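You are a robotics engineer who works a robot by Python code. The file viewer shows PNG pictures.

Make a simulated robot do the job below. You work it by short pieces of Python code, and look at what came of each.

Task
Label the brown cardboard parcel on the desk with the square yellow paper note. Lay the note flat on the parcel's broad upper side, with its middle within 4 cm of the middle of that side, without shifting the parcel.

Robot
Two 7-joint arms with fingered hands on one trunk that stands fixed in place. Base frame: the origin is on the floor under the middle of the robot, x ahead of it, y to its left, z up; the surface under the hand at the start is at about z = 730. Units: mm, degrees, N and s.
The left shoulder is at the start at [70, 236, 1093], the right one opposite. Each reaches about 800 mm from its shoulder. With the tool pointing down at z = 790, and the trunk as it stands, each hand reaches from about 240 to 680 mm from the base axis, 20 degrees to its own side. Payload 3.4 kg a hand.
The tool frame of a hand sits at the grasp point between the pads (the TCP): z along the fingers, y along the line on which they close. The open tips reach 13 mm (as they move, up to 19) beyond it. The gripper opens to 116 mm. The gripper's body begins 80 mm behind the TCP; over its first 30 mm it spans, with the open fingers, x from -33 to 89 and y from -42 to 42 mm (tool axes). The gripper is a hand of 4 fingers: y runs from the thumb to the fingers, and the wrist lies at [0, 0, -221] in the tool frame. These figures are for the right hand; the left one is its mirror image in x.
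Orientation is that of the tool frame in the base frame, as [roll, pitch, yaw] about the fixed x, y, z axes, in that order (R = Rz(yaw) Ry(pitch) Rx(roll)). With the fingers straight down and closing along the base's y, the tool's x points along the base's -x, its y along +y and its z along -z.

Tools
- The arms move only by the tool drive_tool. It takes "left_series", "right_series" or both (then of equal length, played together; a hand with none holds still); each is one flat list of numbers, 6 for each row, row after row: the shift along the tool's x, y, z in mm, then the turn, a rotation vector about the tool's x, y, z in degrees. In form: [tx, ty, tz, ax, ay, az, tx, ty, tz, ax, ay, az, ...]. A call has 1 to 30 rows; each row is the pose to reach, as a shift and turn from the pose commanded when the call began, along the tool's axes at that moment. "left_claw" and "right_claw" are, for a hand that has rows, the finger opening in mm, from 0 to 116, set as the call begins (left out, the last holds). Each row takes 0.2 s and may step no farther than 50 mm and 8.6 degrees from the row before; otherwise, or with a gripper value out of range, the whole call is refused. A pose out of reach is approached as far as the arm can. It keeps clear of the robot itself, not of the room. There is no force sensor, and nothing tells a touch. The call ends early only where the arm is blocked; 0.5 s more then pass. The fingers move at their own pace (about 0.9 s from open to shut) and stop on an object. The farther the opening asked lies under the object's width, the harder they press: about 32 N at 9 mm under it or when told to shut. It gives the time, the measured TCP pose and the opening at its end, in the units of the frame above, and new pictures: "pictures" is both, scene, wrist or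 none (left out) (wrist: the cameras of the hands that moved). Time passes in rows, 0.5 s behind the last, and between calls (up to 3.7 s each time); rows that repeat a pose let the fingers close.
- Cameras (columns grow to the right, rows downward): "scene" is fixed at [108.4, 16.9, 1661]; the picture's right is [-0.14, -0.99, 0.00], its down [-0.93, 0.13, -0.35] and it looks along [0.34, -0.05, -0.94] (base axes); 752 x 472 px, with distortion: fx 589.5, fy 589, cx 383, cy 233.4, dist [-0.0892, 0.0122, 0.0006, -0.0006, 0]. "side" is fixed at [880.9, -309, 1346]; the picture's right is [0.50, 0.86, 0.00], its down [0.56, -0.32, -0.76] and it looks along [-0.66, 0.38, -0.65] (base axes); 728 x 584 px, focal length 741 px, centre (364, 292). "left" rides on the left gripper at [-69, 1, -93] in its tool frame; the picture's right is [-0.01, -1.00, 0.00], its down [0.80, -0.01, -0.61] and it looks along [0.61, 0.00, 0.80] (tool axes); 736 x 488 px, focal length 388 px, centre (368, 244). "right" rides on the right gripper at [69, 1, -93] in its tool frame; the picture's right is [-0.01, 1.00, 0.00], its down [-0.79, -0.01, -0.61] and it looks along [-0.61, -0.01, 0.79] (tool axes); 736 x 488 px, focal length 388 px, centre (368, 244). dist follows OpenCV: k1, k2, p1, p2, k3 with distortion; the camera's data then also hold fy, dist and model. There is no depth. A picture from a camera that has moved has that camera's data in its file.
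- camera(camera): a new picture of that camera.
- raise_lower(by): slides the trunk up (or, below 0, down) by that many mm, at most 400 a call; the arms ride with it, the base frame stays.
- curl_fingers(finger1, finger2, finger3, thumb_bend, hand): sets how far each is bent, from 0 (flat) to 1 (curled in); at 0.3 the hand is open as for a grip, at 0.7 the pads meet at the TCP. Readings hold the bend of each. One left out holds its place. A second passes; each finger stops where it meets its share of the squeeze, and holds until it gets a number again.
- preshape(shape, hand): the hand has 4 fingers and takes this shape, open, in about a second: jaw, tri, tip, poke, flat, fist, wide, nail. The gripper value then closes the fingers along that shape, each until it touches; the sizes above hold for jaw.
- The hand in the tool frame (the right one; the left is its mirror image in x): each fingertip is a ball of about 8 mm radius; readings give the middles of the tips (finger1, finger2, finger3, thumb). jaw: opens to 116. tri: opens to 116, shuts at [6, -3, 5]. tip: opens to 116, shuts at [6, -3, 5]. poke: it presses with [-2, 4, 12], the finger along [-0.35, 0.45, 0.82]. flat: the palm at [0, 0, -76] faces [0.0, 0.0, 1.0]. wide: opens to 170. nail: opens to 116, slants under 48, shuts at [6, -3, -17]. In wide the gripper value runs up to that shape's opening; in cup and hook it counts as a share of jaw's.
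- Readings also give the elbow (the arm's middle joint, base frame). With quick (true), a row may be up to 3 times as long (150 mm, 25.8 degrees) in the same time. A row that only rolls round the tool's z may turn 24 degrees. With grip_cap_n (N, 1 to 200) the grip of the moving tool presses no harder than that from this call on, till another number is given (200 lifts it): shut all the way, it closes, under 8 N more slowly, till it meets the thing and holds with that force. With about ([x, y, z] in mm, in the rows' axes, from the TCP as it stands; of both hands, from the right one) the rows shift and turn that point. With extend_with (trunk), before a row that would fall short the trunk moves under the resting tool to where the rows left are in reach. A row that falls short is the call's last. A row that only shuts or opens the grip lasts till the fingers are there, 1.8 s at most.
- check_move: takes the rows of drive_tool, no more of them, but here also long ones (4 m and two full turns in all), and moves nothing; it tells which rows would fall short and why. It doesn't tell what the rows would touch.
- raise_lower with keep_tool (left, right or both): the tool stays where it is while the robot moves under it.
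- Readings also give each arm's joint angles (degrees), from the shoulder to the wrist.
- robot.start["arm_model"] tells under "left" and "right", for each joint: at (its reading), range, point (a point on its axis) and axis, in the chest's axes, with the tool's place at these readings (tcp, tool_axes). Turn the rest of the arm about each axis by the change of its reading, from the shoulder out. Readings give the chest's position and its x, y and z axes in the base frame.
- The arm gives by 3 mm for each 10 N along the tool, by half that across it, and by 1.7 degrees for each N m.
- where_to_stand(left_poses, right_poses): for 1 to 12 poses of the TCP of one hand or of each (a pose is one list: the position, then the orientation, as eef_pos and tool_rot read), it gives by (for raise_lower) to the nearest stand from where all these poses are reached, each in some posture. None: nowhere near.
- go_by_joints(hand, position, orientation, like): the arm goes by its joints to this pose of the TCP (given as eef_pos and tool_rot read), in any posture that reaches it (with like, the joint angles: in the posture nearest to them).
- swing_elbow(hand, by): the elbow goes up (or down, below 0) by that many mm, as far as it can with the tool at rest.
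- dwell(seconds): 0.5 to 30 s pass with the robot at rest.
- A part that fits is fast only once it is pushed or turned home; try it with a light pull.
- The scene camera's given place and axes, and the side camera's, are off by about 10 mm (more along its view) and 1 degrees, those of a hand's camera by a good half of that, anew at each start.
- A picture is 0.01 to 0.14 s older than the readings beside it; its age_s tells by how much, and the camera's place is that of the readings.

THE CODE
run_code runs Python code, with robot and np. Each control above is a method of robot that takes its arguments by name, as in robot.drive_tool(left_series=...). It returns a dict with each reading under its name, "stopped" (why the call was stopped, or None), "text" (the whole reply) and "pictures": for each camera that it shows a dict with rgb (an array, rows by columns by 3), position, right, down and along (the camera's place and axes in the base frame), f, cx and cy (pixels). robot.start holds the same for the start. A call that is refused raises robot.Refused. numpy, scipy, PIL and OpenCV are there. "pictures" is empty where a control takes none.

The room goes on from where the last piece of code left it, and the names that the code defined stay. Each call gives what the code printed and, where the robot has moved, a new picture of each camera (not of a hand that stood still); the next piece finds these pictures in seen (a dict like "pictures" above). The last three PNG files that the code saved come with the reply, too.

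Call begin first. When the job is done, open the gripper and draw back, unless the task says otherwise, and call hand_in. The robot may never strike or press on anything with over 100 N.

Request:
begin()

```text
The code runs in /workdir/runs/start0.
clock: 0.0
left_eef_pos: [526.1, 224.3, 926.5]
left_tool_rot: [-180.0, -0.1, -180.0]
left_width: 115.7
left_shape: jaw
left_bend: [0.3, 0.3, 0.3, 0.3]
left_fingertips: [[-18.2, 66.2, 5.0], [18.7, 66.3, 4.7], [18.8, -65.8, 4.7], [-19.4, -66.1, 4.7]]
left_joint angles: [69.1, 36.8, -49.7, 87.5, 70.2, -115.3, 130.2]
left_elbow: [293.3, 378.6, 1029.0]
right_eef_pos: [483.9, -309.8, 974.1]
right_tool_rot: [-180.0, -0.1, 180.0]
right_width: 115.9
right_shape: jaw
right_bend: [0.3, 0.3, 0.3, 0.3]
right_fingertips: [[19.1, 66.1, 5.1], [-19.1, 66.1, 4.7], [-19.3, -65.6, 5.1], [19.3, -66.8, 4.8]]
right_joint angles: [76.5, 56.0, -53.9, 95.9, -95.6, 115.2, 126.3]
right_elbow: [242.5, -451.9, 1069.2]
trunk travel left (down, up): [-600.0, 340.0]
chest position: [3.1, -0.9, 1092.8]
chest axes: [[1.0, -0.0002, -0.0031], [0.0002, 1.0, 0.0004], [0.0031, -0.0004, 1.0]]
at 0 s; pictures: scene, right, left, side
```

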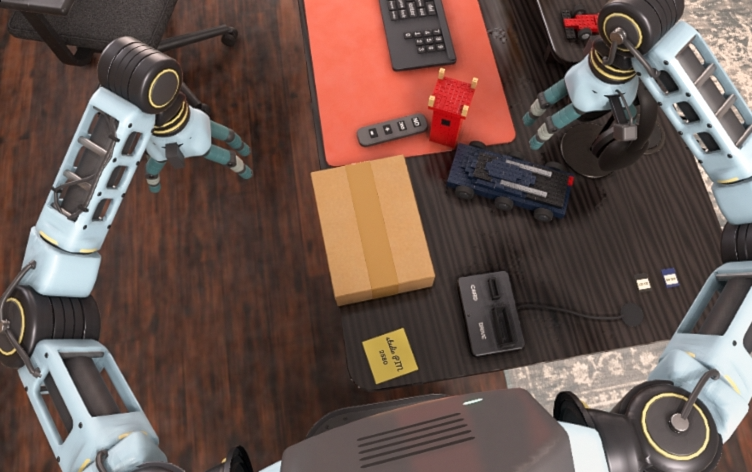

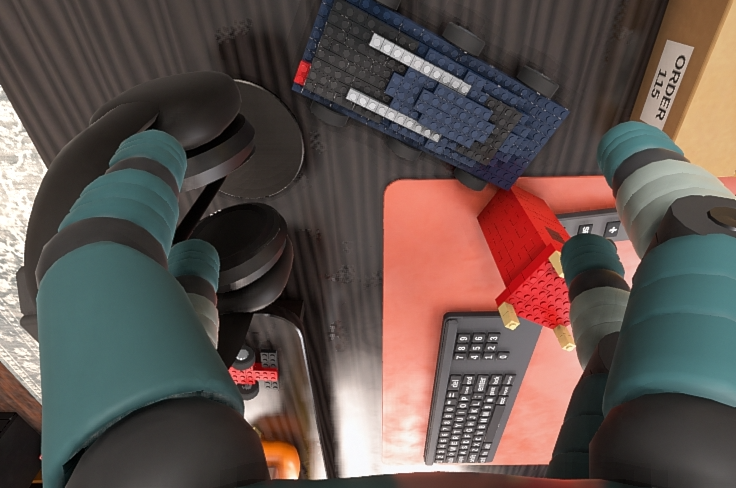

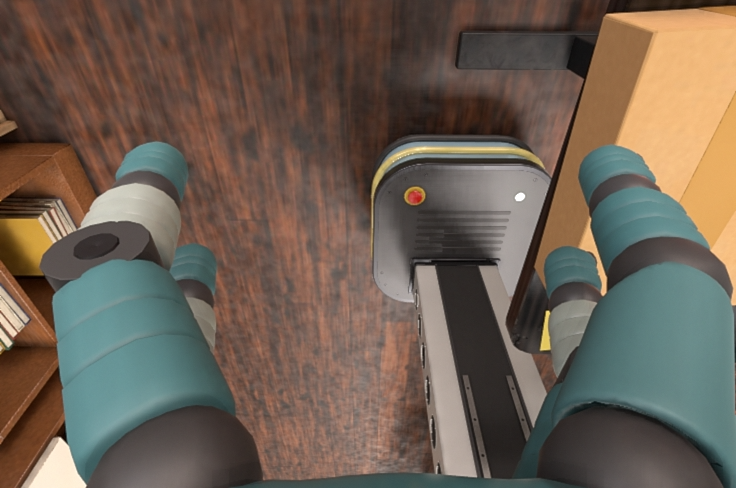

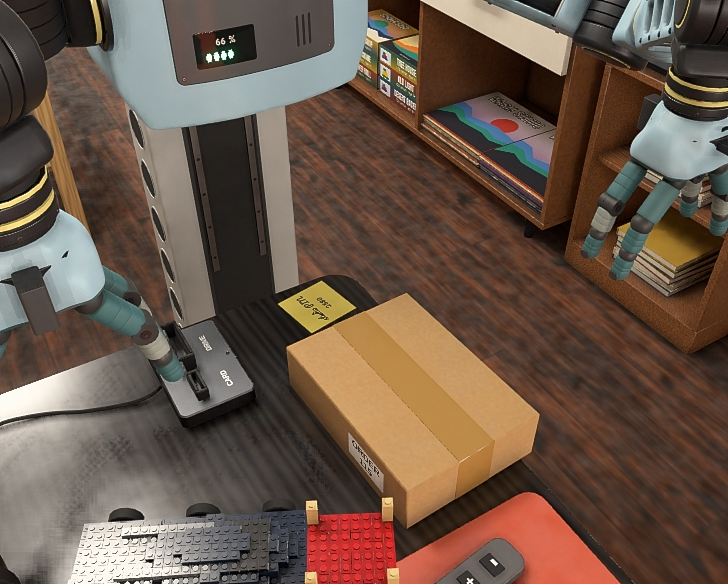

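```python
import numpy as np, cv2
from PIL import Image
S=robot.start
print(S.keys())
for k,p in S['pictures'].items():
    print(k,{a:(b if a!='rgb' else b.shape) for a,b in p.items()})
print(S['arm_model'])
def crop(p,box,s,name):
    im=Image.fromarray(p['rgb']).crop(box); im=im.resize((im.width*s,im.height*s),Image.BICUBIC); im.save(name)
crop(S['pictures']['scene'],(290,140,540,420),4,'a.png')
crop(S['pictures']['side'],(240,240,560,550),3,'b.png')
```

```text
dict_keys(['stopped', 'text', 'clock', 'left_eef_pos', 'left_tool_rot', 'left_width', 'left_shape', 'left_bend', 'left_fingertips', 'left_joint angles', 'left_elbow', 'right_eef_pos', 'right_tool_rot', 'right_width', 'right_shape', 'right_bend', 'right_fingertips', 'right_joint angles', 'right_elbow', 'trunk travel left (down, up)', 'chest position', 'chest axes', 'pictures', 'arm_model'])
scene {'position': array([ 108.4,   16.9, 1661. ]), 'right': array([-0.141, -0.99 ,  0.   ]), 'down': array([-0.9284,  0.1322, -0.3472]), 'along': array([ 0.3437, -0.0489, -0.9378]), 'f': 589.5, 'cx': 383.0, 'cy': 233.4, 'fy': 589.0, 'dist': array([-0.0892,  0.0122,  0.0006, -0.0006,  0.    ]), 'model': 'radial', 'age_s': 0.119, 'rgb': (472, 752, 3)}
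right {'position': array([ 415.9, -309.9, 1068.1]), 'right': array([ 1.e-02,  1.e+00, -1.e-04]), 'down': array([ 0.7949, -0.0079,  0.6068]), 'along': array([ 0.6067, -0.006 , -0.7949]), 'f': 388.2, 'cx': 368.0, 'cy': 244.0, 'age_s': 0.097, 'rgb': (488, 736, 3)}
left {'position': array([ 594.6,  221.4, 1018.8]), 'right': array([ 0.0093, -1.    , -0.0017]), 'down': array([-0.7946, -0.0084,  0.6071]), 'along': array([-0.6071, -0.0042, -0.7946]), 'f': 388.2, 'cx': 368.0, 'cy': 244.0, 'age_s': 0.119, 'rgb': (488, 736, 3)}
side {'position': array([ 880.9, -309. , 1346. ]), 'right': array([0.5025, 0.8646, 0.    ]), 'down': array([ 0.5586, -0.3247, -0.7632]), 'along': array([-0.6599,  0.3835, -0.6461]), 'f': 740.9, 'cx': 364.0, 'cy': 292.0, 'age_s': 0.096, 'rgb': (584, 728, 3)}
{'left': {'at': [69.11, 36.79, -49.68, 87.5, 70.21, -115.31, 130.23], 'range': [[-66.0, 170.0], [-23.0, 147.0], [-147.0, 147.0], [2.0, 144.0], [-164.0, 164.0], [-115.0, 115.0], [-172.0, 172.0]], 'point': [[66.6, 169.6, 0.2], [66.6, 236.5, 0.2], [128.1, 285.6, -23.0], [290.3, 382.7, -64.6], [377.8, 343.9, -31.4], [519.8, 223.4, 57.6], [520.0, 223.4, 2.6]], 'axis': [[0.0, -1.0, 0.0004], [0.3537, 0.0003, 0.9354], [-0.7491, -0.5987, 0.2835], [0.0928, -0.5185, -0.85], [-0.6879, 0.5839, -0.4312], [-0.6459, -0.7634, -0.0032], [-0.0052, 0.0002, 1.0]], 'slides': [False, False, False, False, False, False, False], 'tcp': [520.9, 223.4, -163.8], 'tool_axes': [[-1.0, 0.0002, -0.0052], [0.0002, 1.0, -0.0002], [0.0052, -0.0002, -1.0]]}, 'right': {'at': [76.47, 55.98, -53.91, 95.93, -95.62, 115.21, 126.29], 'range': [[-66.0, 170.0], [-23.0, 147.0], [-147.0, 147.0], [2.0, 144.0], [-164.0, 164.0], [-115.0, 115.0], [-172.0, 172.0]], 'point': [[66.6, -168.8, 0.4], [66.6, -235.7, 0.4], [111.3, -303.7, -10.2], [238.1, -449.4,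 -22.9], [326.6, -419.7, 16.4], [476.7, -309.3, 105.0], [477.0, -309.3, 50.0]], 'axis': [[0.0, -1.0, 0.0004], [-0.2309, -0.0003, -0.973], [0.5443, -0.8289, -0.1289], [-0.2885, -0.3292, 0.8991], [0.7273, 0.5354, 0.4294], [-0.5915, 0.8063, -0.0034], [0.0051, -0.0005, -1.0]], 'slides': [False, False, False, False, False, False, False], 'tcp': [477.8, -309.4, -116.4], 'tool_axes': [[-1.0, 0.0004, -0.0051], [0.0004, 1.0, -0.0005], [0.0051, -0.0005, -1.0]]}}
at 0 s; pictures: a.png, b.png
```

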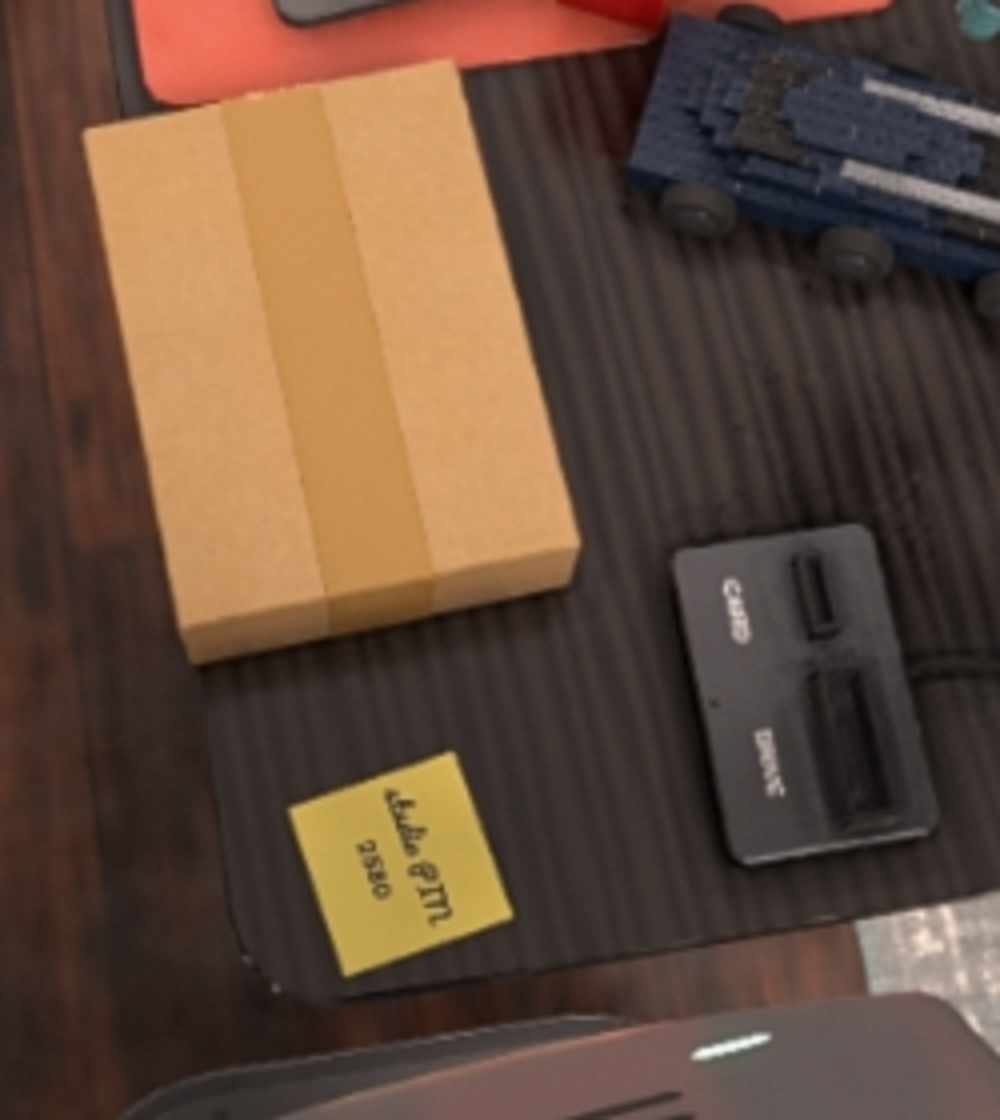

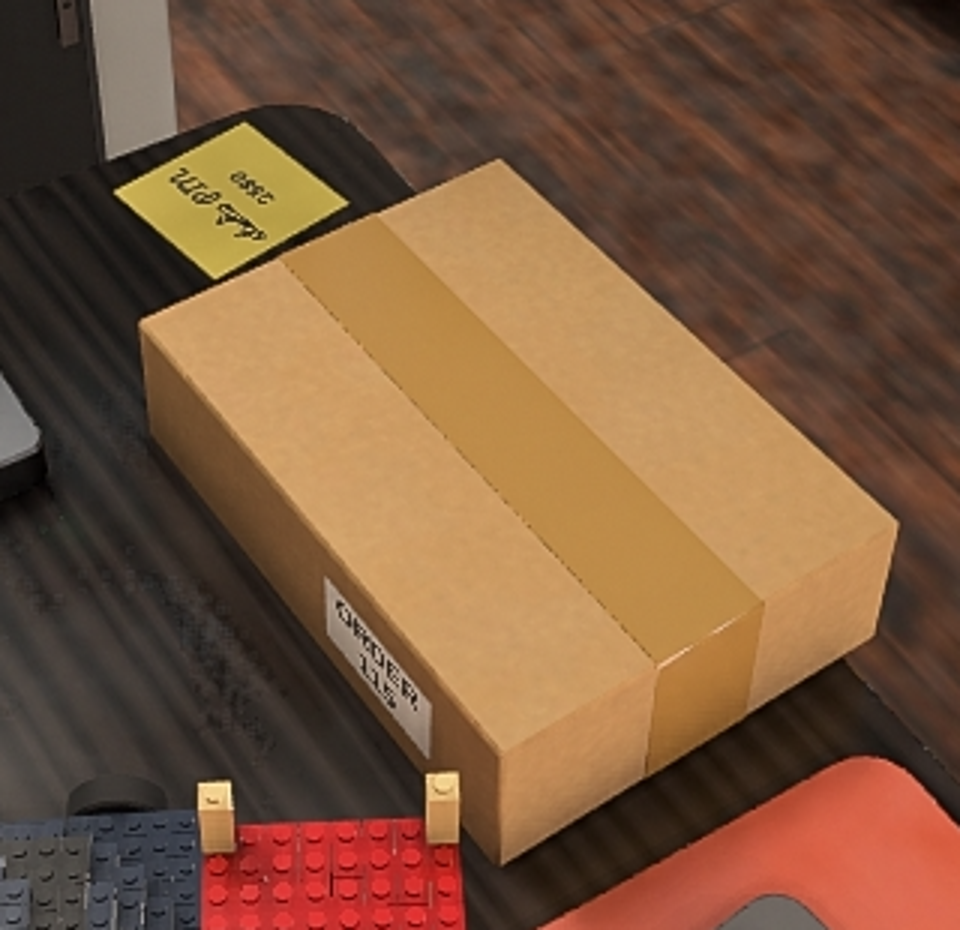

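```python
from scipy.spatial.transform import Rotation as Rot
def ray(p,u,v):
    K=np.array([[p['f'],0,p['cx']],[0,p.get('fy',p['f']),p['cy']],[0,0,1.]])
    d=p.get('dist',None)
    x,y=cv2.undistortPoints(np.array([[[u,v]]],float),K,None if d is None else np.array(d))[0,0]
    r=x*p['right']+y*p['down']+p['along']
    return np.array(p['position'],float), r/np.linalg.norm(r)
def onz(p,u,v,z):
    o,r=ray(p,u,v); return o+r*(z-o[2])/r[2]
def tri(rays):
    A=np.zeros((3,3));b=np.zeros(3)
    for o,r in rays:
        M=np.eye(3)-np.outer(r,r);A+=M;b+=M@o
    x=np.linalg.solve(A,b)
    return x,[round(float(np.linalg.norm((np.eye(3)-np.outer(r,r))@(x-o))),1) for o,r in rays]
def proj(p,X):
    d=np.array(X,float)-p['position']
    c=np.array([d@p['right'],d@p['down'],d@p['along']])
    K=np.array([[p['f'],0,p['cx']],[0,p.get('fy',p['f']),p['cy']],[0,0,1.]])
    ds=p.get('dist',np.zeros(5))
    return cv2.projectPoints(c.reshape(1,3),np.zeros(3),np.zeros(3),K,np.array(ds))[0].ravel()
np.set_printoptions(precision=1,suppress=True)
sc=S['pictures']['scene'];sd=S['pictures']['side']
A=lambda x,y:(290+x/4-.5,140+y/4-.5)
B=lambda x,y:(240+x/3-.5,240+y/3-.5)
pairs={'n_farleft':((288,809),(349,203)),'n_farright':((454,751),(216,279)),'n_nearright':((514,915),(113,192)),'n_nearleft':((345,977),(246,122)),
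'p_nl':((180,627),(500,158)),'p_nr':((580,545),(139,322)),'p_fr':((455,59),(502,752)),'p_fl':((83,130),(898,522)),'p_nr_bot':((572,584),(151,432))}
for k,(a,b) in pairs.items():
    print(k,*tri([ray(sc,*A(*a)),ray(sd,*B(*b))]),onz(sc,*A(*a),730),onz(sd,*B(*b),730))
for a in [(210,720),(228,900),(245,955),(280,990),(330,1000),(600,957),(860,915),(990,890),(120,100),(110,10)]:
    print(a,onz(sc,*A(*a),730))
for b in [(0,200),(100,163),(230,112),(290,103),(350,122),(410,187),(850,660),(955,770)]:
    print(b,onz(sd,*B(*b),730))
```

```text
n_farleft [273.9  29.6 732.5] [2.1, 2.1] [273.4  27.8 730. ] [272.1  32.9 730. ]
n_farright [287.3 -39.  732.6] [1.7, 1.7] [287.1 -40.7 730. ] [285.4 -36.3 730. ]
n_nearright [219.8 -52.5 734. ] [1.4, 1.4] [219.8 -54.1 730. ] [216.1 -49.5 730. ]
n_nearleft [206.1  16.5 733.6] [2.3, 2.3] [205.6  14.4 730. ] [203.   20.5 730. ]
p_nl [338.1  60.6 790.8] [2.1, 2.1] [353.   61.6 730. ] [279.3 103.4 730. ]
p_nr [348.2 -96.8 788.9] [0.5, 0.5] [ 364.2 -104.9  730. ] [292.1 -73.8 730. ]
p_fr [563.9 -81.5 786.6] [0.6, 0.6] [593.1 -88.4 730. ] [532.1 -57.9 730. ]
p_fl [554.1  76.5 786.5] [2.0, 2.0] [581.5  78.6 730. ] [521.7 117.7 730. ]
p_nr_bot [348.4 -97.3 731.9] [1.5, 1.5] [348.3 -98.9 730. ] [347.4 -95.3 730. ]
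(210, 720) [313.3  54.  730. ]
(228, 900) [241.3  55.6 730. ]
(245, 955) [219.3  51.6 730. ]
(280, 990) [204.2  39.9 730. ]
(330, 1000) [197.7  21.3 730. ]
(600, 957) [199.  -84.6 730. ]
(860, 915) [ 199.9 -188.2  730. ]
(990, 890) [ 201.7 -241.2  730. ]
(120, 100) [593.9  61.  730. ]
(110, 10) [639.5  60.8 730. ]
(0, 200) [196.9 -92.7 730. ]
(100, 163) [196.1 -46.3 730. ]
(230, 112) [193.3  17.7 730. ]
(290, 103) [201.   43.5 730. ]
(350, 122) [225.8  59.8 730. ]
(410, 187) [276.2  60.3 730. ]
(850, 660) [560.4  63.8 730. ]
(955, 770) [611.5  65.2 730. ]
at 0 s; pictures: none, as the robot has not moved
```

```python
def Rm(rpy): return Rot.from_euler('xyz',rpy,degrees=True).as_matrix()
def rpy(R): return Rot.from_matrix(R).as_euler('xyz',degrees=True).tolist()
def Rx(a): return Rot.from_euler('x',a,degrees=True).as_matrix()
def Ry(a): return Rot.from_euler('y',a,degrees=True).as_matrix()
def Rz(a): return Rot.from_euler('z',a,degrees=True).as_matrix()
DOWN=np.diag([-1.,1,-1])
cmd={h:(np.array(S[h+'_eef_pos'],float),Rm(S[h+'_tool_rot'])) for h in('left','right')}
last=S
def rows_for(h,wps,step=30,astep=6,start=None):
    p0,R0=cmd[h] if start is None else start
    rows=[];pp,Rp=p0,R0
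    for p,R in wps:
        p=np.array(p,float)
        rv=Rot.from_matrix(Rp.T@R).as_rotvec()
        n=max(1,int(np.ceil(max(np.linalg.norm(p-pp)/step,np.degrees(np.linalg.norm(rv))/astep)-1e-9)))
        for i in range(1,n+1):
            q=pp+(p-pp)*i/n; Q=Rp@Rot.from_rotvec(rv*i/n).as_matrix()
            rows.append(list(R0.T@(q-p0))+list(np.degrees(Rot.from_matrix(R0.T@Q).as_rotvec())))
        pp,Rp=p,R
    return rows
def flat(rows): return [float(x) for r in rows for x in r]
def chk(h,wps,step=50,astep=8.5):
    r=robot.check_move(**{h+'_series':flat(rows_for(h,wps,step,astep))}); print(r['text'])
def mv(h,wps,step=30,astep=6,claw=None,pictures=None,hold=0,quiet=False,**kw):
    global last
    rows=rows_for(h,wps,step,astep); rows+= [rows[-1]]*hold
    assert len(rows)<=30,len(rows)
    a={h+'_series':flat(rows)}
    if claw is not None:a[h+'_claw']=claw
    if pictures:a['pictures']=pictures
    r=robot.drive_tool(**a,**kw); last=r
    if r['stopped']:
        print('STOPPED',r['text']); cmd[h]=(np.array(r[h+'_eef_pos'],float),Rm(r[h+'_tool_rot']))
    else: cmd[h]=(np.array(wps[-1][0],float),wps[-1][1])
    if not quiet: print(h,'cmd',cmd[h][0],'meas',r[h+'_eef_pos'],r[h+'_tool_rot'],'w',r[h+'_width'],'J',r[h+'_joint angles'],'chest',r['chest position'])
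    return r
chk('left',[((300,20,900),DOWN),((247,-25,800),DOWN),((247,-25,743),DOWN),((275,40,743),DOWN)])
SIDE=Rx(-90)@DOWN
for name,ps in {'down':[[247,-25,743]+rpy(DOWN),[275,40,743]+rpy(DOWN),[300,20,900]+rpy(DOWN)],
  'side':[[275,78,731]+rpy(SIDE),[275,140,731]+rpy(SIDE),[275,90,850]+rpy(SIDE)],
  'side2':[[275,78,731]+rpy(SIDE@Rz(180)),[275,140,731]+rpy(SIDE@Rz(180))],
  'place':[[451,15,810]+rpy(Rx(-50)@DOWN)]}.items():
    print(name,robot.where_to_stand(left_poses=ps)['text'])
```

```text
left hand would fall short: row 10, 11, 12, 13, 14 (row 10: the arm would meet the robot's body; short by 30.0 mm and 0.0 degrees; another posture of the arm reaches the last pose; with extend_with the robot looks for a place from which the rows are in reach)
left fingertips at the last pose, as now bent (base frame): [[294.0, 105.0, 738.0], [256.0, 105.0, 738.0], [256.0, -27.0, 738.0], [294.0, -27.0, 738.0]]
down by: 0.0
side by: 0.0
side2 by: 0.0
place by: 0.0
at 0 s; pictures: scene, side
```

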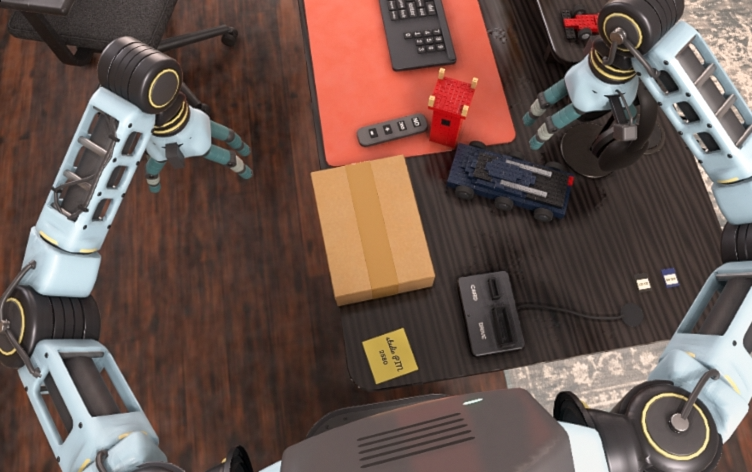

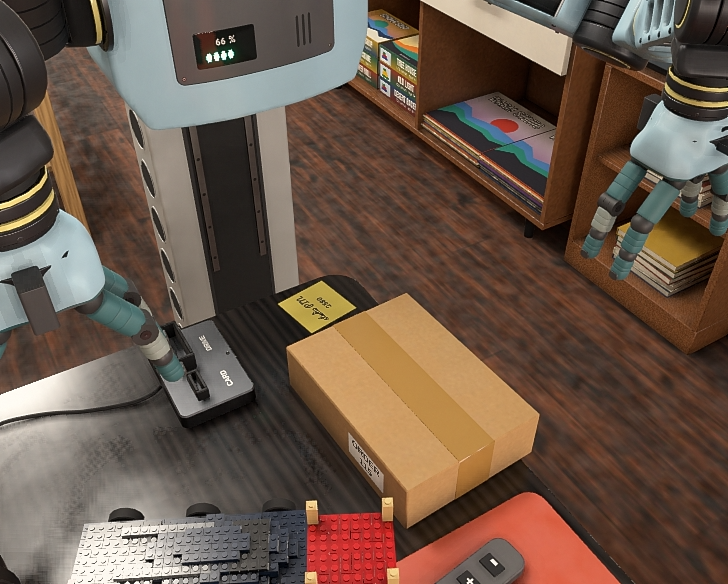

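```python
def sync(r,hs=('left','right')):
    global last
    last=r
    for h in hs: cmd[h]=(np.array(r[h+'_eef_pos'],float),Rm(r[h+'_tool_rot']))
r=robot.raise_lower(by=120); print(r['text']); sync(r)
chk('left',[((320,20,900),DOWN),((247,-25,800),DOWN),((247,-25,743),DOWN),((275,40,743),DOWN)])
r=mv('left',[((330,30,890),DOWN)])
```

```text
clock: 2.1
left_eef_pos: [527.6, 223.4, 1044.9]
left_tool_rot: [179.9, -0.2, -180.0]
left_width: 115.7
left_shape: jaw
left_bend: [0.3, 0.3, 0.3, 0.3]
left_fingertips: [[-18.2, 66.2, 5.0], [18.7, 66.3, 4.7], [18.8, -65.8, 4.7], [-19.4, -66.1, 4.7]]
left_joint angles: [69.4, 36.9, -49.9, 87.4, 70.5, -115.3, 130.2]
left_elbow: [295.9, 382.7, 1146.7]
right_eef_pos: [485.4, -310.8, 1092.5]
right_tool_rot: [-180.0, -0.1, 180.0]
right_width: 115.9
right_shape: jaw
right_bend: [0.3, 0.3, 0.3, 0.3]
right_fingertips: [[19.1, 66.1, 5.1], [-19.1, 66.1, 4.7], [-19.3, -65.6, 5.1], [19.3, -66.8, 4.8]]
right_joint angles: [76.7, 56.0, -54.1, 95.9, -95.4, 115.2, 126.4]
right_elbow: [240.1, -450.3, 1188.6]
trunk travel left (down, up): [-720.0, 220.0]
chest position: [3.7, -1.0, 1213.6]
chest axes: [[1.0, 0.0, -0.0032], [0.0, 1.0, 0.0004], [0.0032, -0.0004, 1.0]]
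every row is in reach
left fingertips at the last pose, as now bent (base frame): [[293.0, 105.0, 739.0], [255.0, 105.0, 739.0], [255.0, -27.0, 739.0], [293.0, -27.0, 739.0]]
left cmd [330.  30. 890.] meas [328.3, 30.3, 891.1] [179.9, 0.2, -180.0] w 115.7 J [46.5, 23.8, -70.6, 119.3, 53.9, -106.9, 173.0] chest [2.1, -0.9, 1213.9]
at 5 s; pictures: scene, right, left, side
```

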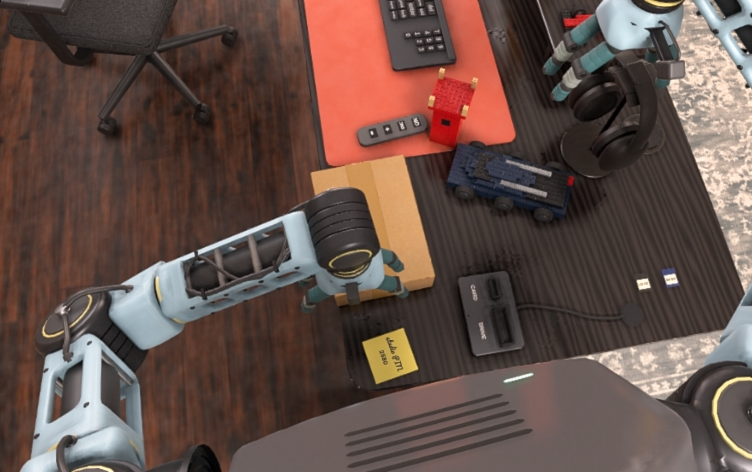

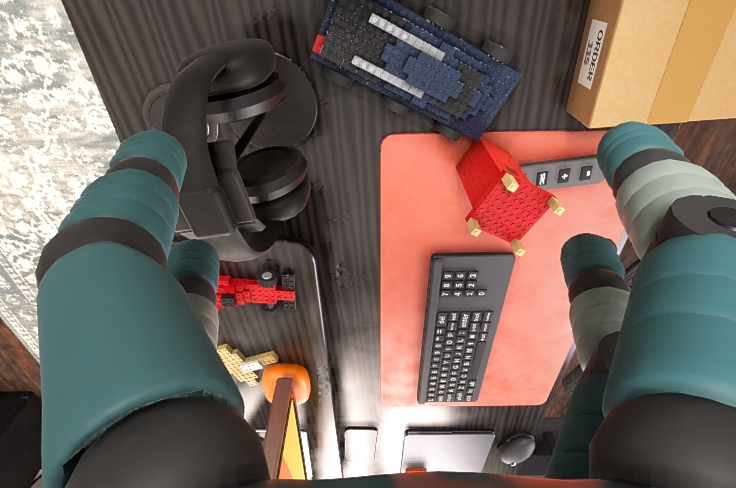

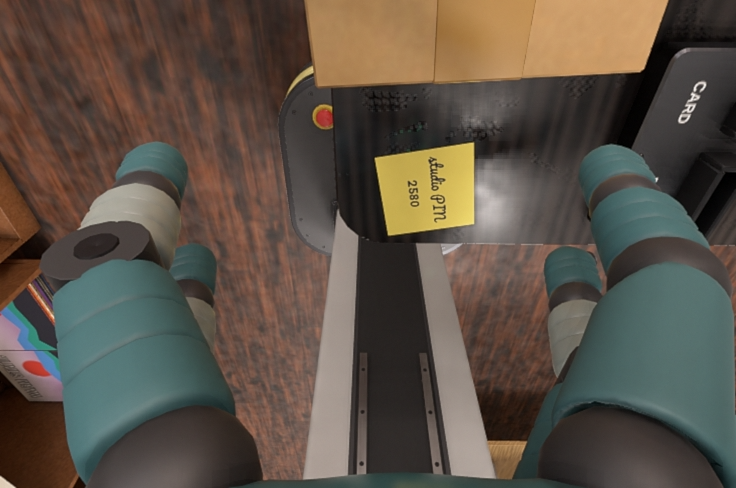

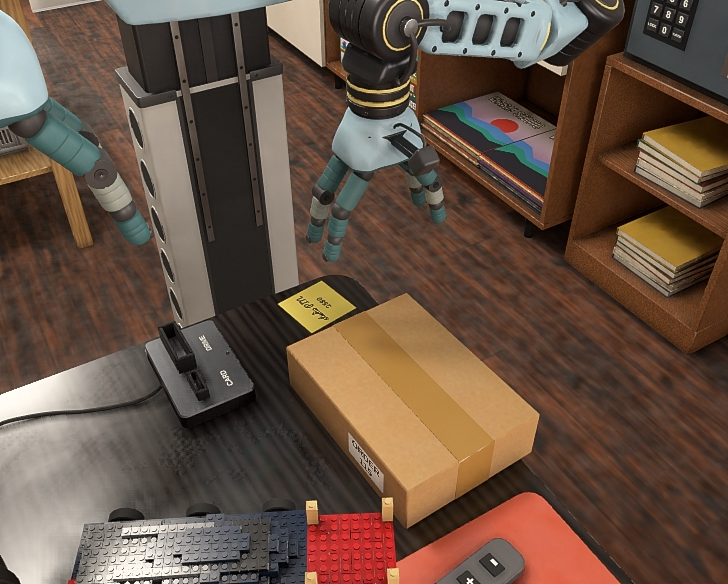

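```python
def note_quad(p,roi=None,show=None):
    rgb=p['rgb']; f=rgb.astype(float)
    y=(np.minimum(f[...,0],f[...,1])-f[...,2])
    hsv=cv2.cvtColor(rgb,cv2.COLOR_RGB2HSV)
    m=((hsv[...,0]>=22)&(hsv[...,0]<=36)&(hsv[...,1]>90)&(hsv[...,2]>90)).astype(np.uint8)
    if roi is not None:
        mm=np.zeros_like(m);mm[roi[1]:roi[3],roi[0]:roi[2]]=1;m*=mm
    cs,_=cv2.findContours(m,cv2.RETR_EXTERNAL,cv2.CHAIN_APPROX_NONE)
    c=max(cs,key=cv2.contourArea); hull=cv2.convexHull(c)
    for e in np.arange(1,30,.5):
        q=cv2.approxPolyDP(hull,e,True)
        if len(q)<=4:break
    q=q[:,0].astype(float); P=c[:,0].astype(float); L=[]; cen=q.mean(0)
    for i in range(4):
        a,b=q[i],q[(i+1)%4]; d=(b-a)/np.linalg.norm(b-a); n=np.array([-d[1],d[0]])
        t=(P-a)@d/np.linalg.norm(b-a); s=np.abs((P-a)@n)
        pts=P[(t>.1)&(t<.9)&(s<2.5)]
        vx,vy,x0,y0=cv2.fitLine(pts.astype(np.float32),cv2.DIST_HUBER,0,.01,.01).ravel()
        n=np.array([-vy,vx]); 
        if n@(np.array([x0,y0])-cen)<0:n=-n
        L.append((n,n@[x0,y0]+.5))
    return np.array([np.linalg.solve([L[i-1][0],L[i][0]],[L[i-1][1],L[i][1]]) for i in range(4)])
v1=seen['left']; q1=note_quad(v1,(350,120,500,250)); print(q1)
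for u in q1: print(onz(v1,*u,730))
crop(v1,(300,50,560,270),4,'a.png')
chk('left',[((285,10,820),DOWN)])
r=mv('left',[((290,20,815),DOWN)],pictures='wrist')
v2=r['pictures']['left']; q2=note_quad(v2,(300,50,600,300)); print(q2)
for u in q2: print(onz(v2,*u,730))
```

```text
[[474.8 141. ]
 [473.1 224.6]
 [387.3 235.8]
 [373.7 157.1]]
[291.9 -43.9 730. ]
[222.9 -54.6 730. ]
[211.3  12.8 730. ]
[279.4  25.1 730. ]
every row is in reach
left fingertips at the last pose, as now bent (base frame): [[303.0, 75.0, 816.0], [265.0, 75.0, 816.0], [265.0, -57.0, 816.0], [303.0, -57.0, 817.0]]
left cmd [290.  20. 815.] meas [287.9, 19.8, 815.2] [179.9, 0.1, -180.0] w 115.7 J [36.2, 23.2, -77.0, 116.9, 40.8, -100.3, 173.0] chest [2.6, -2.1, 1213.5]
[[499.6 124. ]
 [493.7 240.5]
 [377.  255.1]
 [355.1 147.2]]
[291.4 -42.1 730. ]
[223.2 -53.3 730. ]
[211.7  13.7 730. ]
[279.2  26.  730. ]
at 7 s; pictures: scene, left, side, a.png
```

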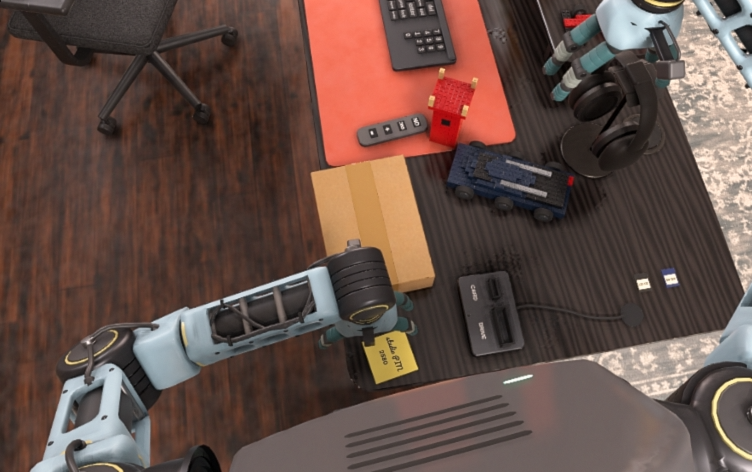

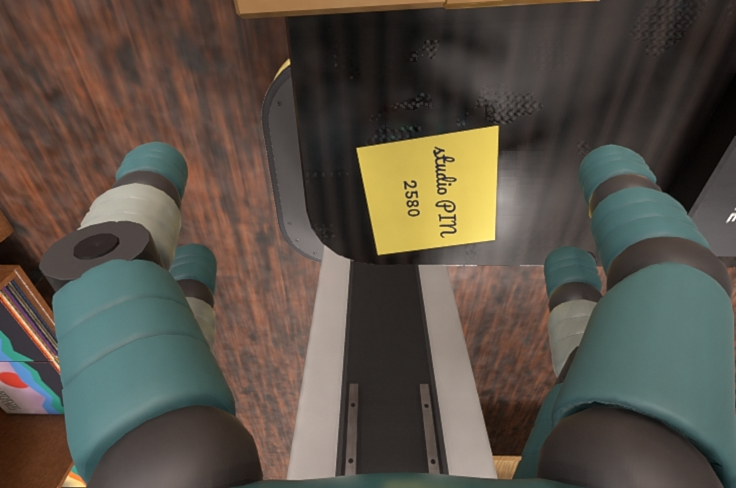

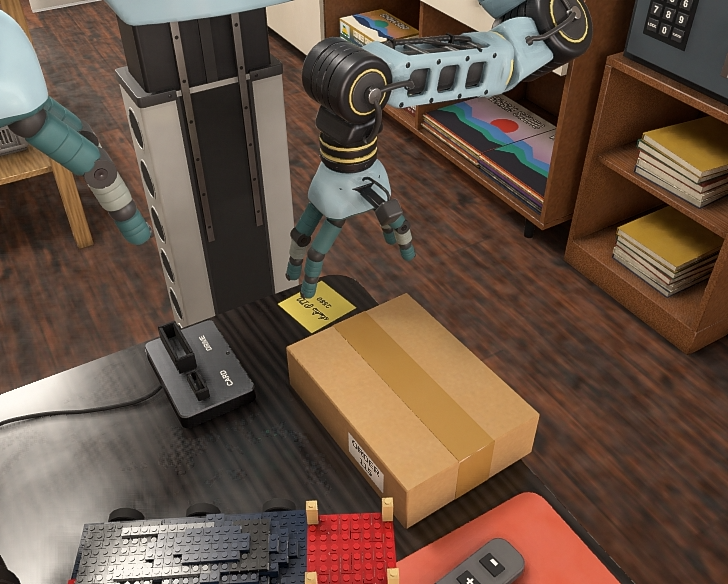

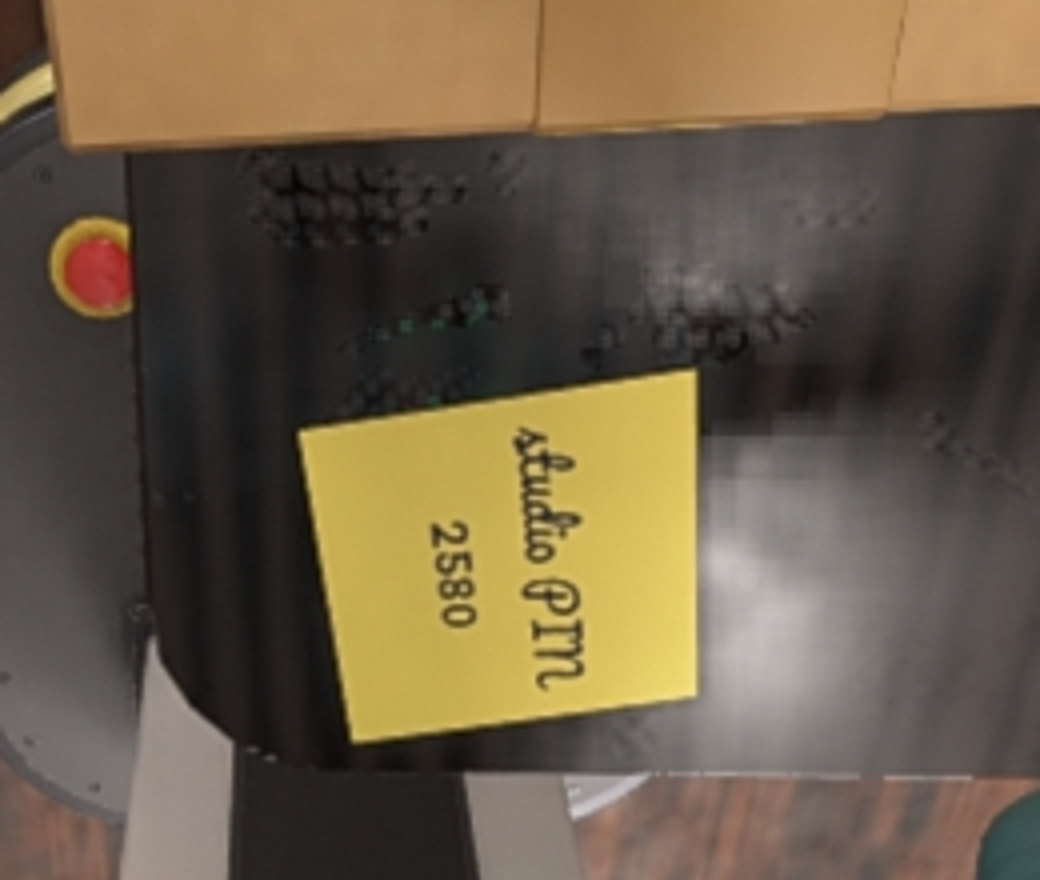

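```python
for u in [(287,20),(295,100),(301,160),(306,215),(360,263),(450,265)]: print(u,onz(v2,*u,730))
for a,b in zip(q1,q2): print(*tri([ray(v1,*a),ray(v2,*b)]))
# re-base my record of the commanded pose on the reading (constant 2 mm offset)
cmd['left']=(np.array(last['left_eef_pos']),DOWN)
def tips(r,h='left'):
    R=Rm(r[h+'_tool_rot']);return np.array(r[h+'_eef_pos'])+np.array(r[h+'_fingertips'])@R.T
r=mv('left',[((270,0,815),DOWN)],claw=6,hold=5)
r=mv('left',[((254,-28,770),DOWN)],step=15,pictures='both')
print(r['left_fingertips'],r['left_bend']);print(tips(r))
```

```text
(287, 20) [333.2  52.9 730. ]
(295, 100) [301.6  53.  730. ]
(301, 160) [272.2  53.1 730. ]
(306, 215) [239.6  53.4 730. ]
(360, 263) [205.5  23.8 730. ]
(450, 265) [204.5 -30.7 730. ]
[282.7 -50.4 706.6] [0.3, 0.3]
[213.5 -58.9 716.5] [0.2, 0.2]
[212.2  13.3 730.9] [0.5, 0.5]
[284.9  25.5 742.5] [0.3, 0.3]
left cmd [270.   0. 815.] meas [270.7, -0.7, 815.9] [179.9, 0.2, -180.0] w 9.0 J [31.1, 18.4, -75.4, 116.3, 35.5, -104.0, 173.0] chest [2.5, -2.2, 1213.7]
left cmd [254. -28. 770.] meas [255.8, -28.7, 770.9] [179.8, 0.1, -180.0] w 5.0 J [24.7, 12.8, -77.0, 107.2, 27.0, -99.5, 170.5] chest [2.3, -2.3, 1213.3]
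[[-19.6, 12.6, 5.0], [18.6, 11.9, 5.0], [19.2, -11.8, 4.6], [-18.8, -10.6, 4.4]] [0.67, 0.67, 0.67, 0.69]
[[275.4 -16.1 766. ]
 [237.2 -16.8 765.9]
 [236.6 -40.5 766.2]
 [274.6 -39.3 766.5]]
at 10 s; pictures: scene, left, side
```

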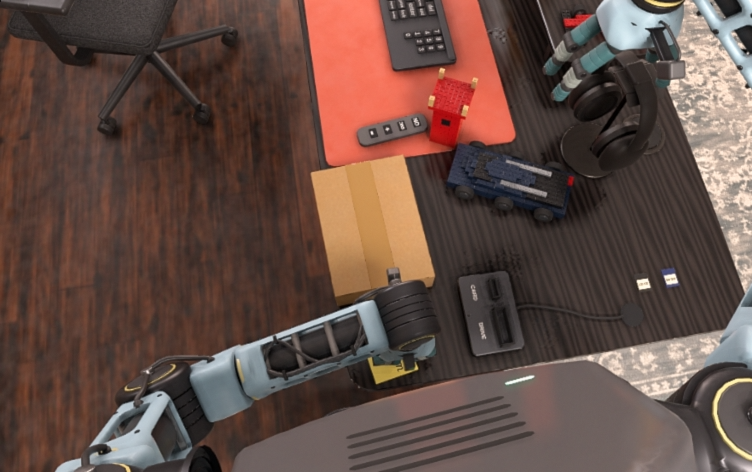

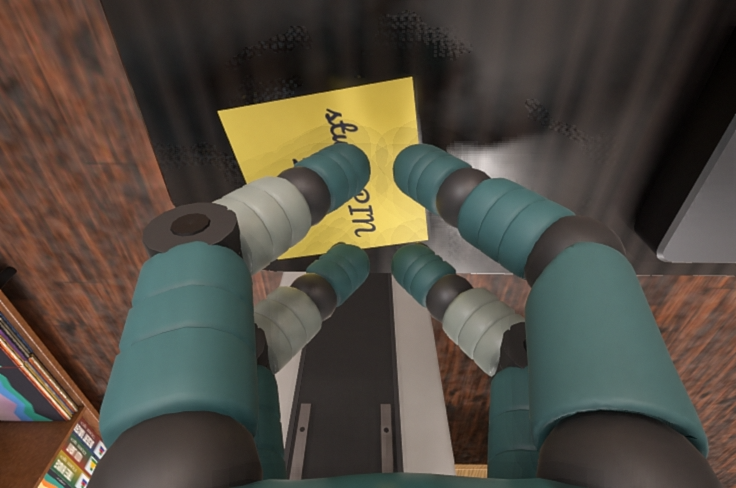

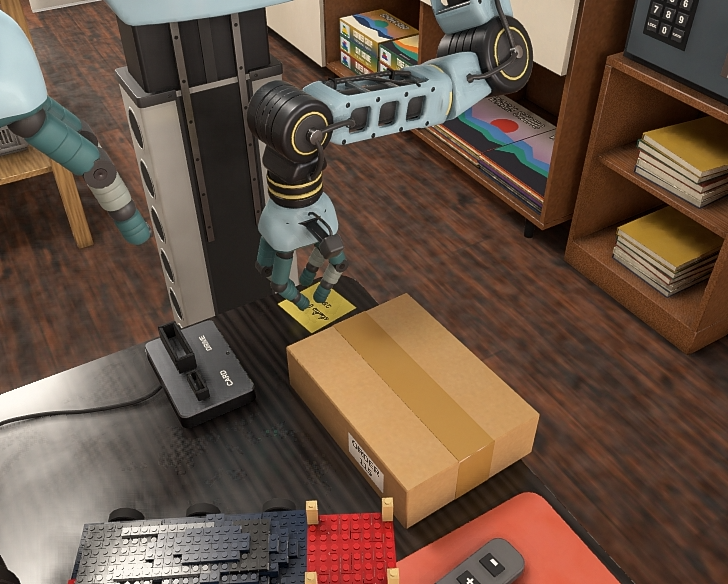

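```python
v3=seen['left']
for u in [(218,111),(412,77),(427,240)]: print(onz(v3,*u,730))
for u in [(100,0),(135,100),(165,190)]: print('edge',onz(v3,*u,730))
print(*tri([ray(v1,*q1[3]),ray(v2,*q2[3]),ray(v3,218,111)]))
print(*tri([ray(v1,*q1[0]),ray(v2,*q2[0]),ray(v3,412,77)]))
print(*tri([ray(v1,*q1[1]),ray(v2,*q2[1]),ray(v3,427,240)]))
for z in [754,750,748,746.5,745]:
    r=mv('left',[((252,-27,z),DOWN)],step=8,quiet=True)
    print(z,r['left_eef_pos'],r['left_tool_rot'],r['left_width'],r['left_fingertips'])
```

```text
[277.3  22.5 730. ]
[288.9 -43.5 730. ]
[222.6 -55.  730. ]
edge [309.6  49.9 730. ]
edge [280.8  49.9 730. ]
edge [246.1  50.4 730. ]
[275.1  25.7 721.4] [0.8, 0.7, 0.7]
[287.9 -45.2 721.7] [1.2, 0.5, 1.3]
[218.4 -56.3 723.8] [0.5, 0.4, 0.4]
754 [252.9, -27.3, 754.8] [179.9, 0.1, -180.0] 5.0 [[-19.6, 12.6, 5.0], [18.6, 11.9, 5.0], [19.2, -11.8, 4.6], [-18.8, -10.6, 4.4]]
750 [252.1, -27.5, 751.3] [179.9, 0.1, 179.9] 5.0 [[-19.6, 12.6, 5.0], [18.6, 11.9, 5.0], [19.2, -11.8, 4.6], [-18.8, -10.6, 4.4]]
748 [253.4, -28.4, 750.8] [179.9, 0.1, -180.0] 5.0 [[-19.6, 12.6, 5.0], [18.6, 11.9, 5.0], [19.2, -11.8, 4.6], [-18.8, -10.6, 4.4]]
746.5 [253.4, -27.0, 748.4] [179.9, 0.2, -180.0] 5.0 [[-19.6, 12.6, 5.0], [18.6, 11.9, 5.0], [19.2, -11.8, 4.6], [-18.8, -10.6, 4.4]]
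745 [253.9, -27.2, 745.9] [179.9, 0.2, -180.0] 5.0 [[-19.6, 12.6, 5.0], [18.6, 11.9, 5.0], [19.2, -11.8, 4.6], [-18.8, -10.6, 4.4]]
at 13 s; pictures: scene, left, side
```

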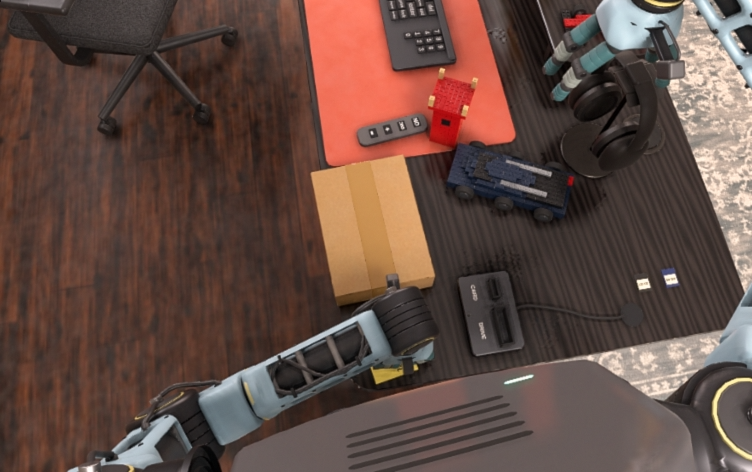

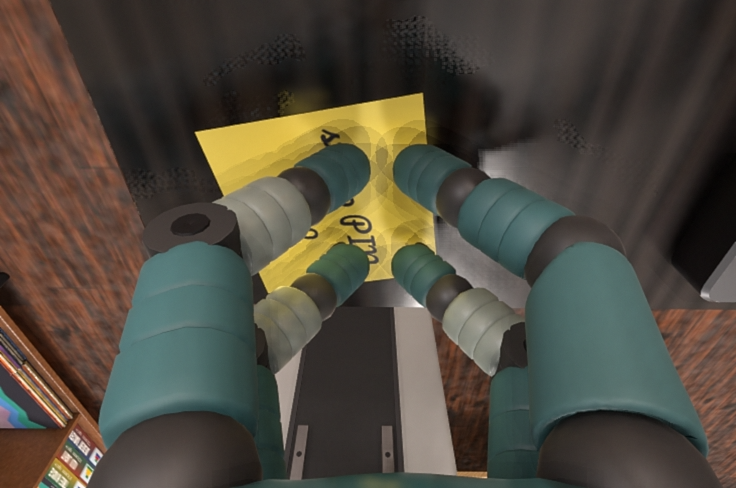

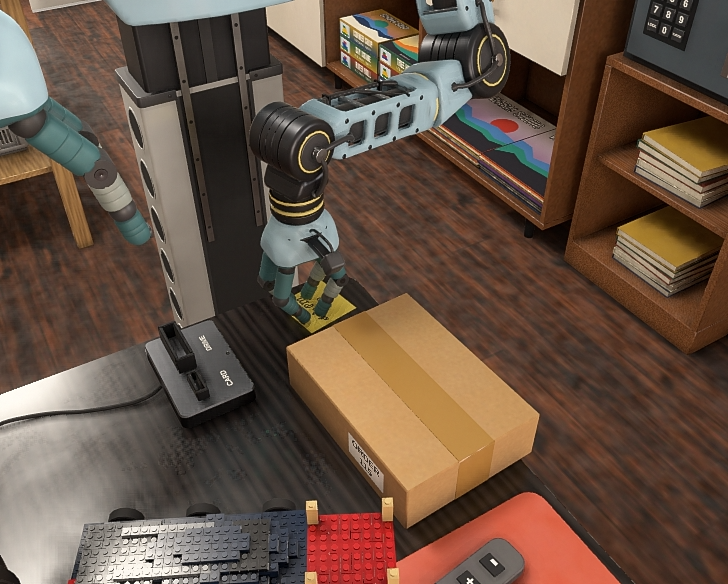

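```python
v4=seen['left']
print(*tri([ray(v1,*q1[3]),ray(v2,*q2[3]),ray(v3,218,111),ray(v4,194.5,131.5)]))
print(*tri([ray(v1,*q1[0]),ray(v2,*q2[0]),ray(v3,412,77),ray(v4,423,93)]))
ref=np.array(last['left_fingertips'])
for z in np.arange(743.5,735,-1.5):
    r=mv('left',[((251,-26,z),DOWN)],step=8,quiet=True)
    d=np.array(r['left_fingertips'])-ref
    print(z,r['left_eef_pos'],r['left_tool_rot'],r['left_width'],d.tolist() and np.round(d,1).tolist())
    if np.abs(d).max()>0.25 or r['left_eef_pos'][2]-z>3.2: break
```

```text
[275.5  25.6 722.6] [0.8, 0.8, 0.7, 0.5]
[288.4 -44.4 723.7] [1.6, 0.7, 1.0, 1.3]
743.5 [252.5, -26.4, 744.9] [179.9, 0.1, -180.0] 5.0 [[0.0, 0.0, 0.0], [0.0, 0.0, 0.0], [0.0, 0.0, 0.0], [0.0, 0.0, 0.0]]
742.0 [252.6, -26.4, 744.8] [179.9, 0.2, -180.0] 5.0 [[0.0, 0.0, 0.0], [0.0, 0.0, 0.0], [0.0, 0.0, 0.0], [0.0, 0.0, 0.0]]
740.5 [252.6, -26.4, 744.7] [180.0, 0.1, -180.0] 5.0 [[0.0, 0.0, 0.0], [0.0, 0.0, 0.0], [0.0, 0.0, 0.0], [0.0, 0.0, 0.0]]
at 14 s; pictures: scene, side
```

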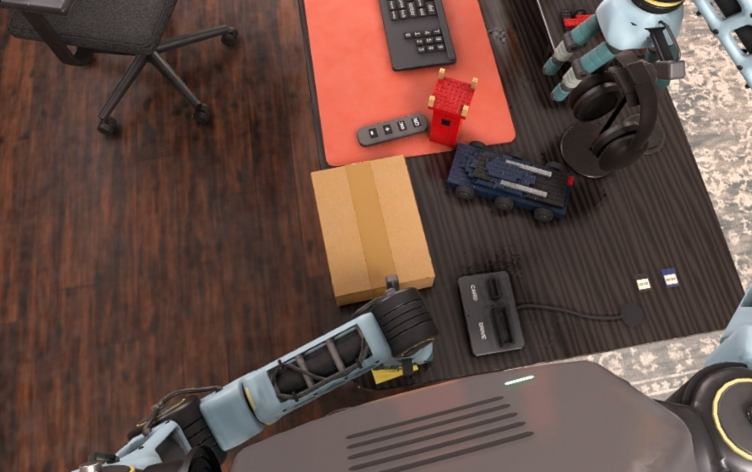

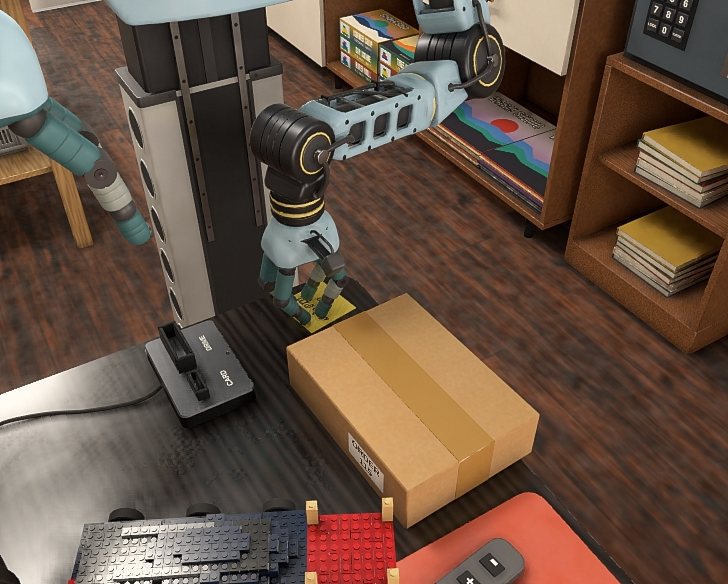

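```python
p0=robot.camera(camera='left')['pictures']['left']
Image.fromarray(p0['rgb']).save('a.png')
r=mv('left',[((251,-26,741.5),DOWN),((257,-12,741.5),Rz(-2)@DOWN)],step=4,pictures='wrist')
print(r['left_fingertips'])
```

```text
left cmd [257.  -12.  741.5] meas [257.3, -12.0, 744.2] [-179.8, 0.0, 178.1] w 6.4 J [15.1, 13.7, -69.6, 105.4, 19.0, -97.3, 159.6] chest [1.9, -0.6, 1212.8]
[[-18.7, 10.8, 4.0], [18.5, 11.0, 5.0], [19.3, -11.2, 5.2], [-19.5, -12.5, 5.2]]
at 15 s; pictures: scene, left, side, a.png
```

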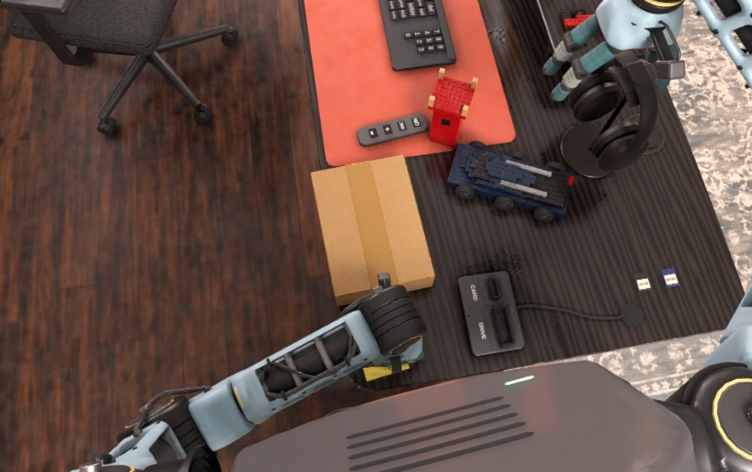

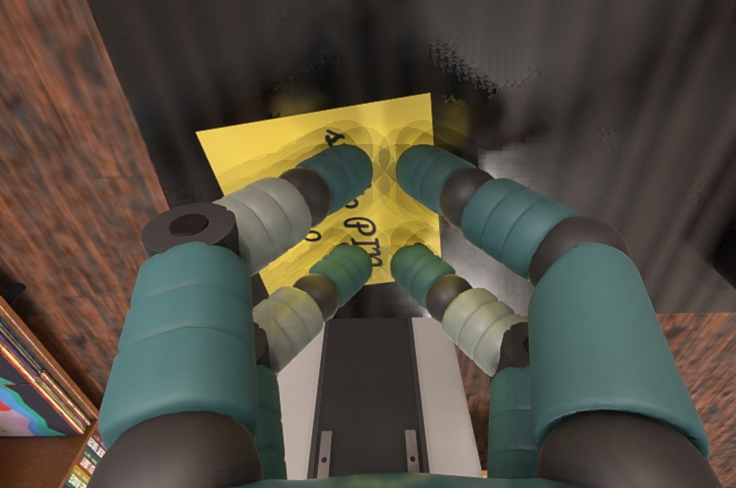

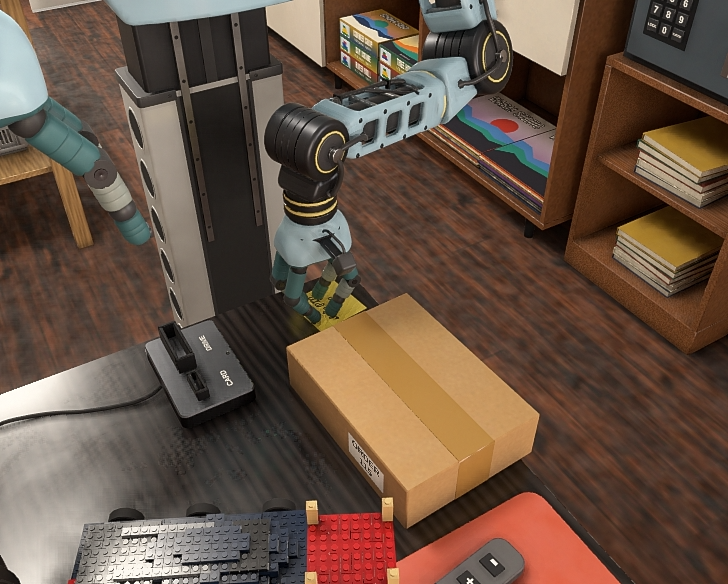

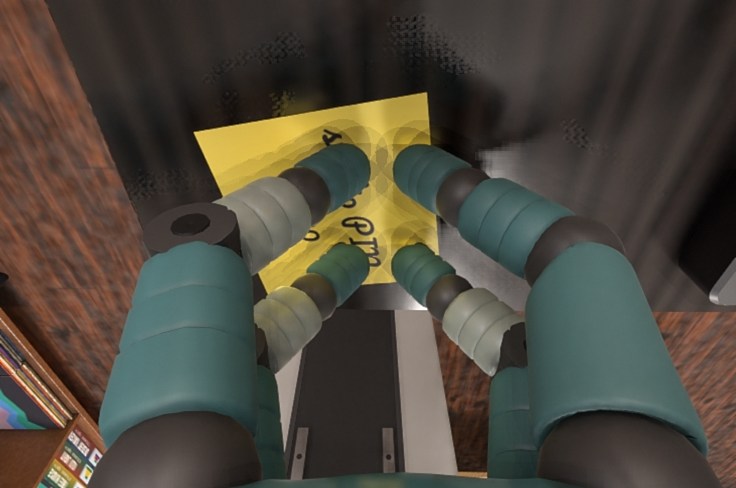

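```python
v5=seen['left']
for z in (724,727,730):
    a,b=onz(v5,195.5,131.5,z),onz(v5,430,93,z)
    print(z,a,b,np.linalg.norm(a-b),np.degrees(np.arctan2(*(b-a)[:2][::-1])),[onz(v5,*u,z) for u in [(88,0),(129,100),(168,198)]])
r=mv('left',[((272,25,741.5),Rz(-10)@DOWN)],step=4,pictures='wrist')
print(r['left_fingertips'])
```

```text
724 [282.2  37.3 724. ] [291.6 -32.3 724. ] 70.17771343987985 -82.31246040968561 [array([316.2,  54. , 724. ]), array([291.9,  53.5, 724. ]), array([259.6,  53.2, 724. ])]
727 [283.3  35.9 727. ] [292.5 -31.8 727. ] 68.31788004483002 -82.31246040968564 [array([316.4,  52.1, 727. ]), array([292.8,  51.7, 727. ]), array([261.4,  51.4, 727. ])]
730 [284.5  34.5 730. ] [293.4 -31.4 730. ] 66.45804664978019 -82.31246040968563 [array([316.6,  50.3, 730. ]), array([293.6,  49.8, 730. ]), array([263.1,  49.6, 730. ])]
left cmd [272.   25.  741.5] meas [272.8, 23.6, 743.1] [-180.0, 0.1, 169.8] w 7.2 J [16.6, 20.6, -68.1, 109.1, 23.0, -95.5, 149.9] chest [1.9, -0.6, 1212.8]
[[-18.7, 10.8, 4.0], [18.5, 11.0, 5.0], [18.9, -11.3, 3.6], [-18.2, -11.2, 5.3]]
at 18 s; pictures: scene, left, side
```

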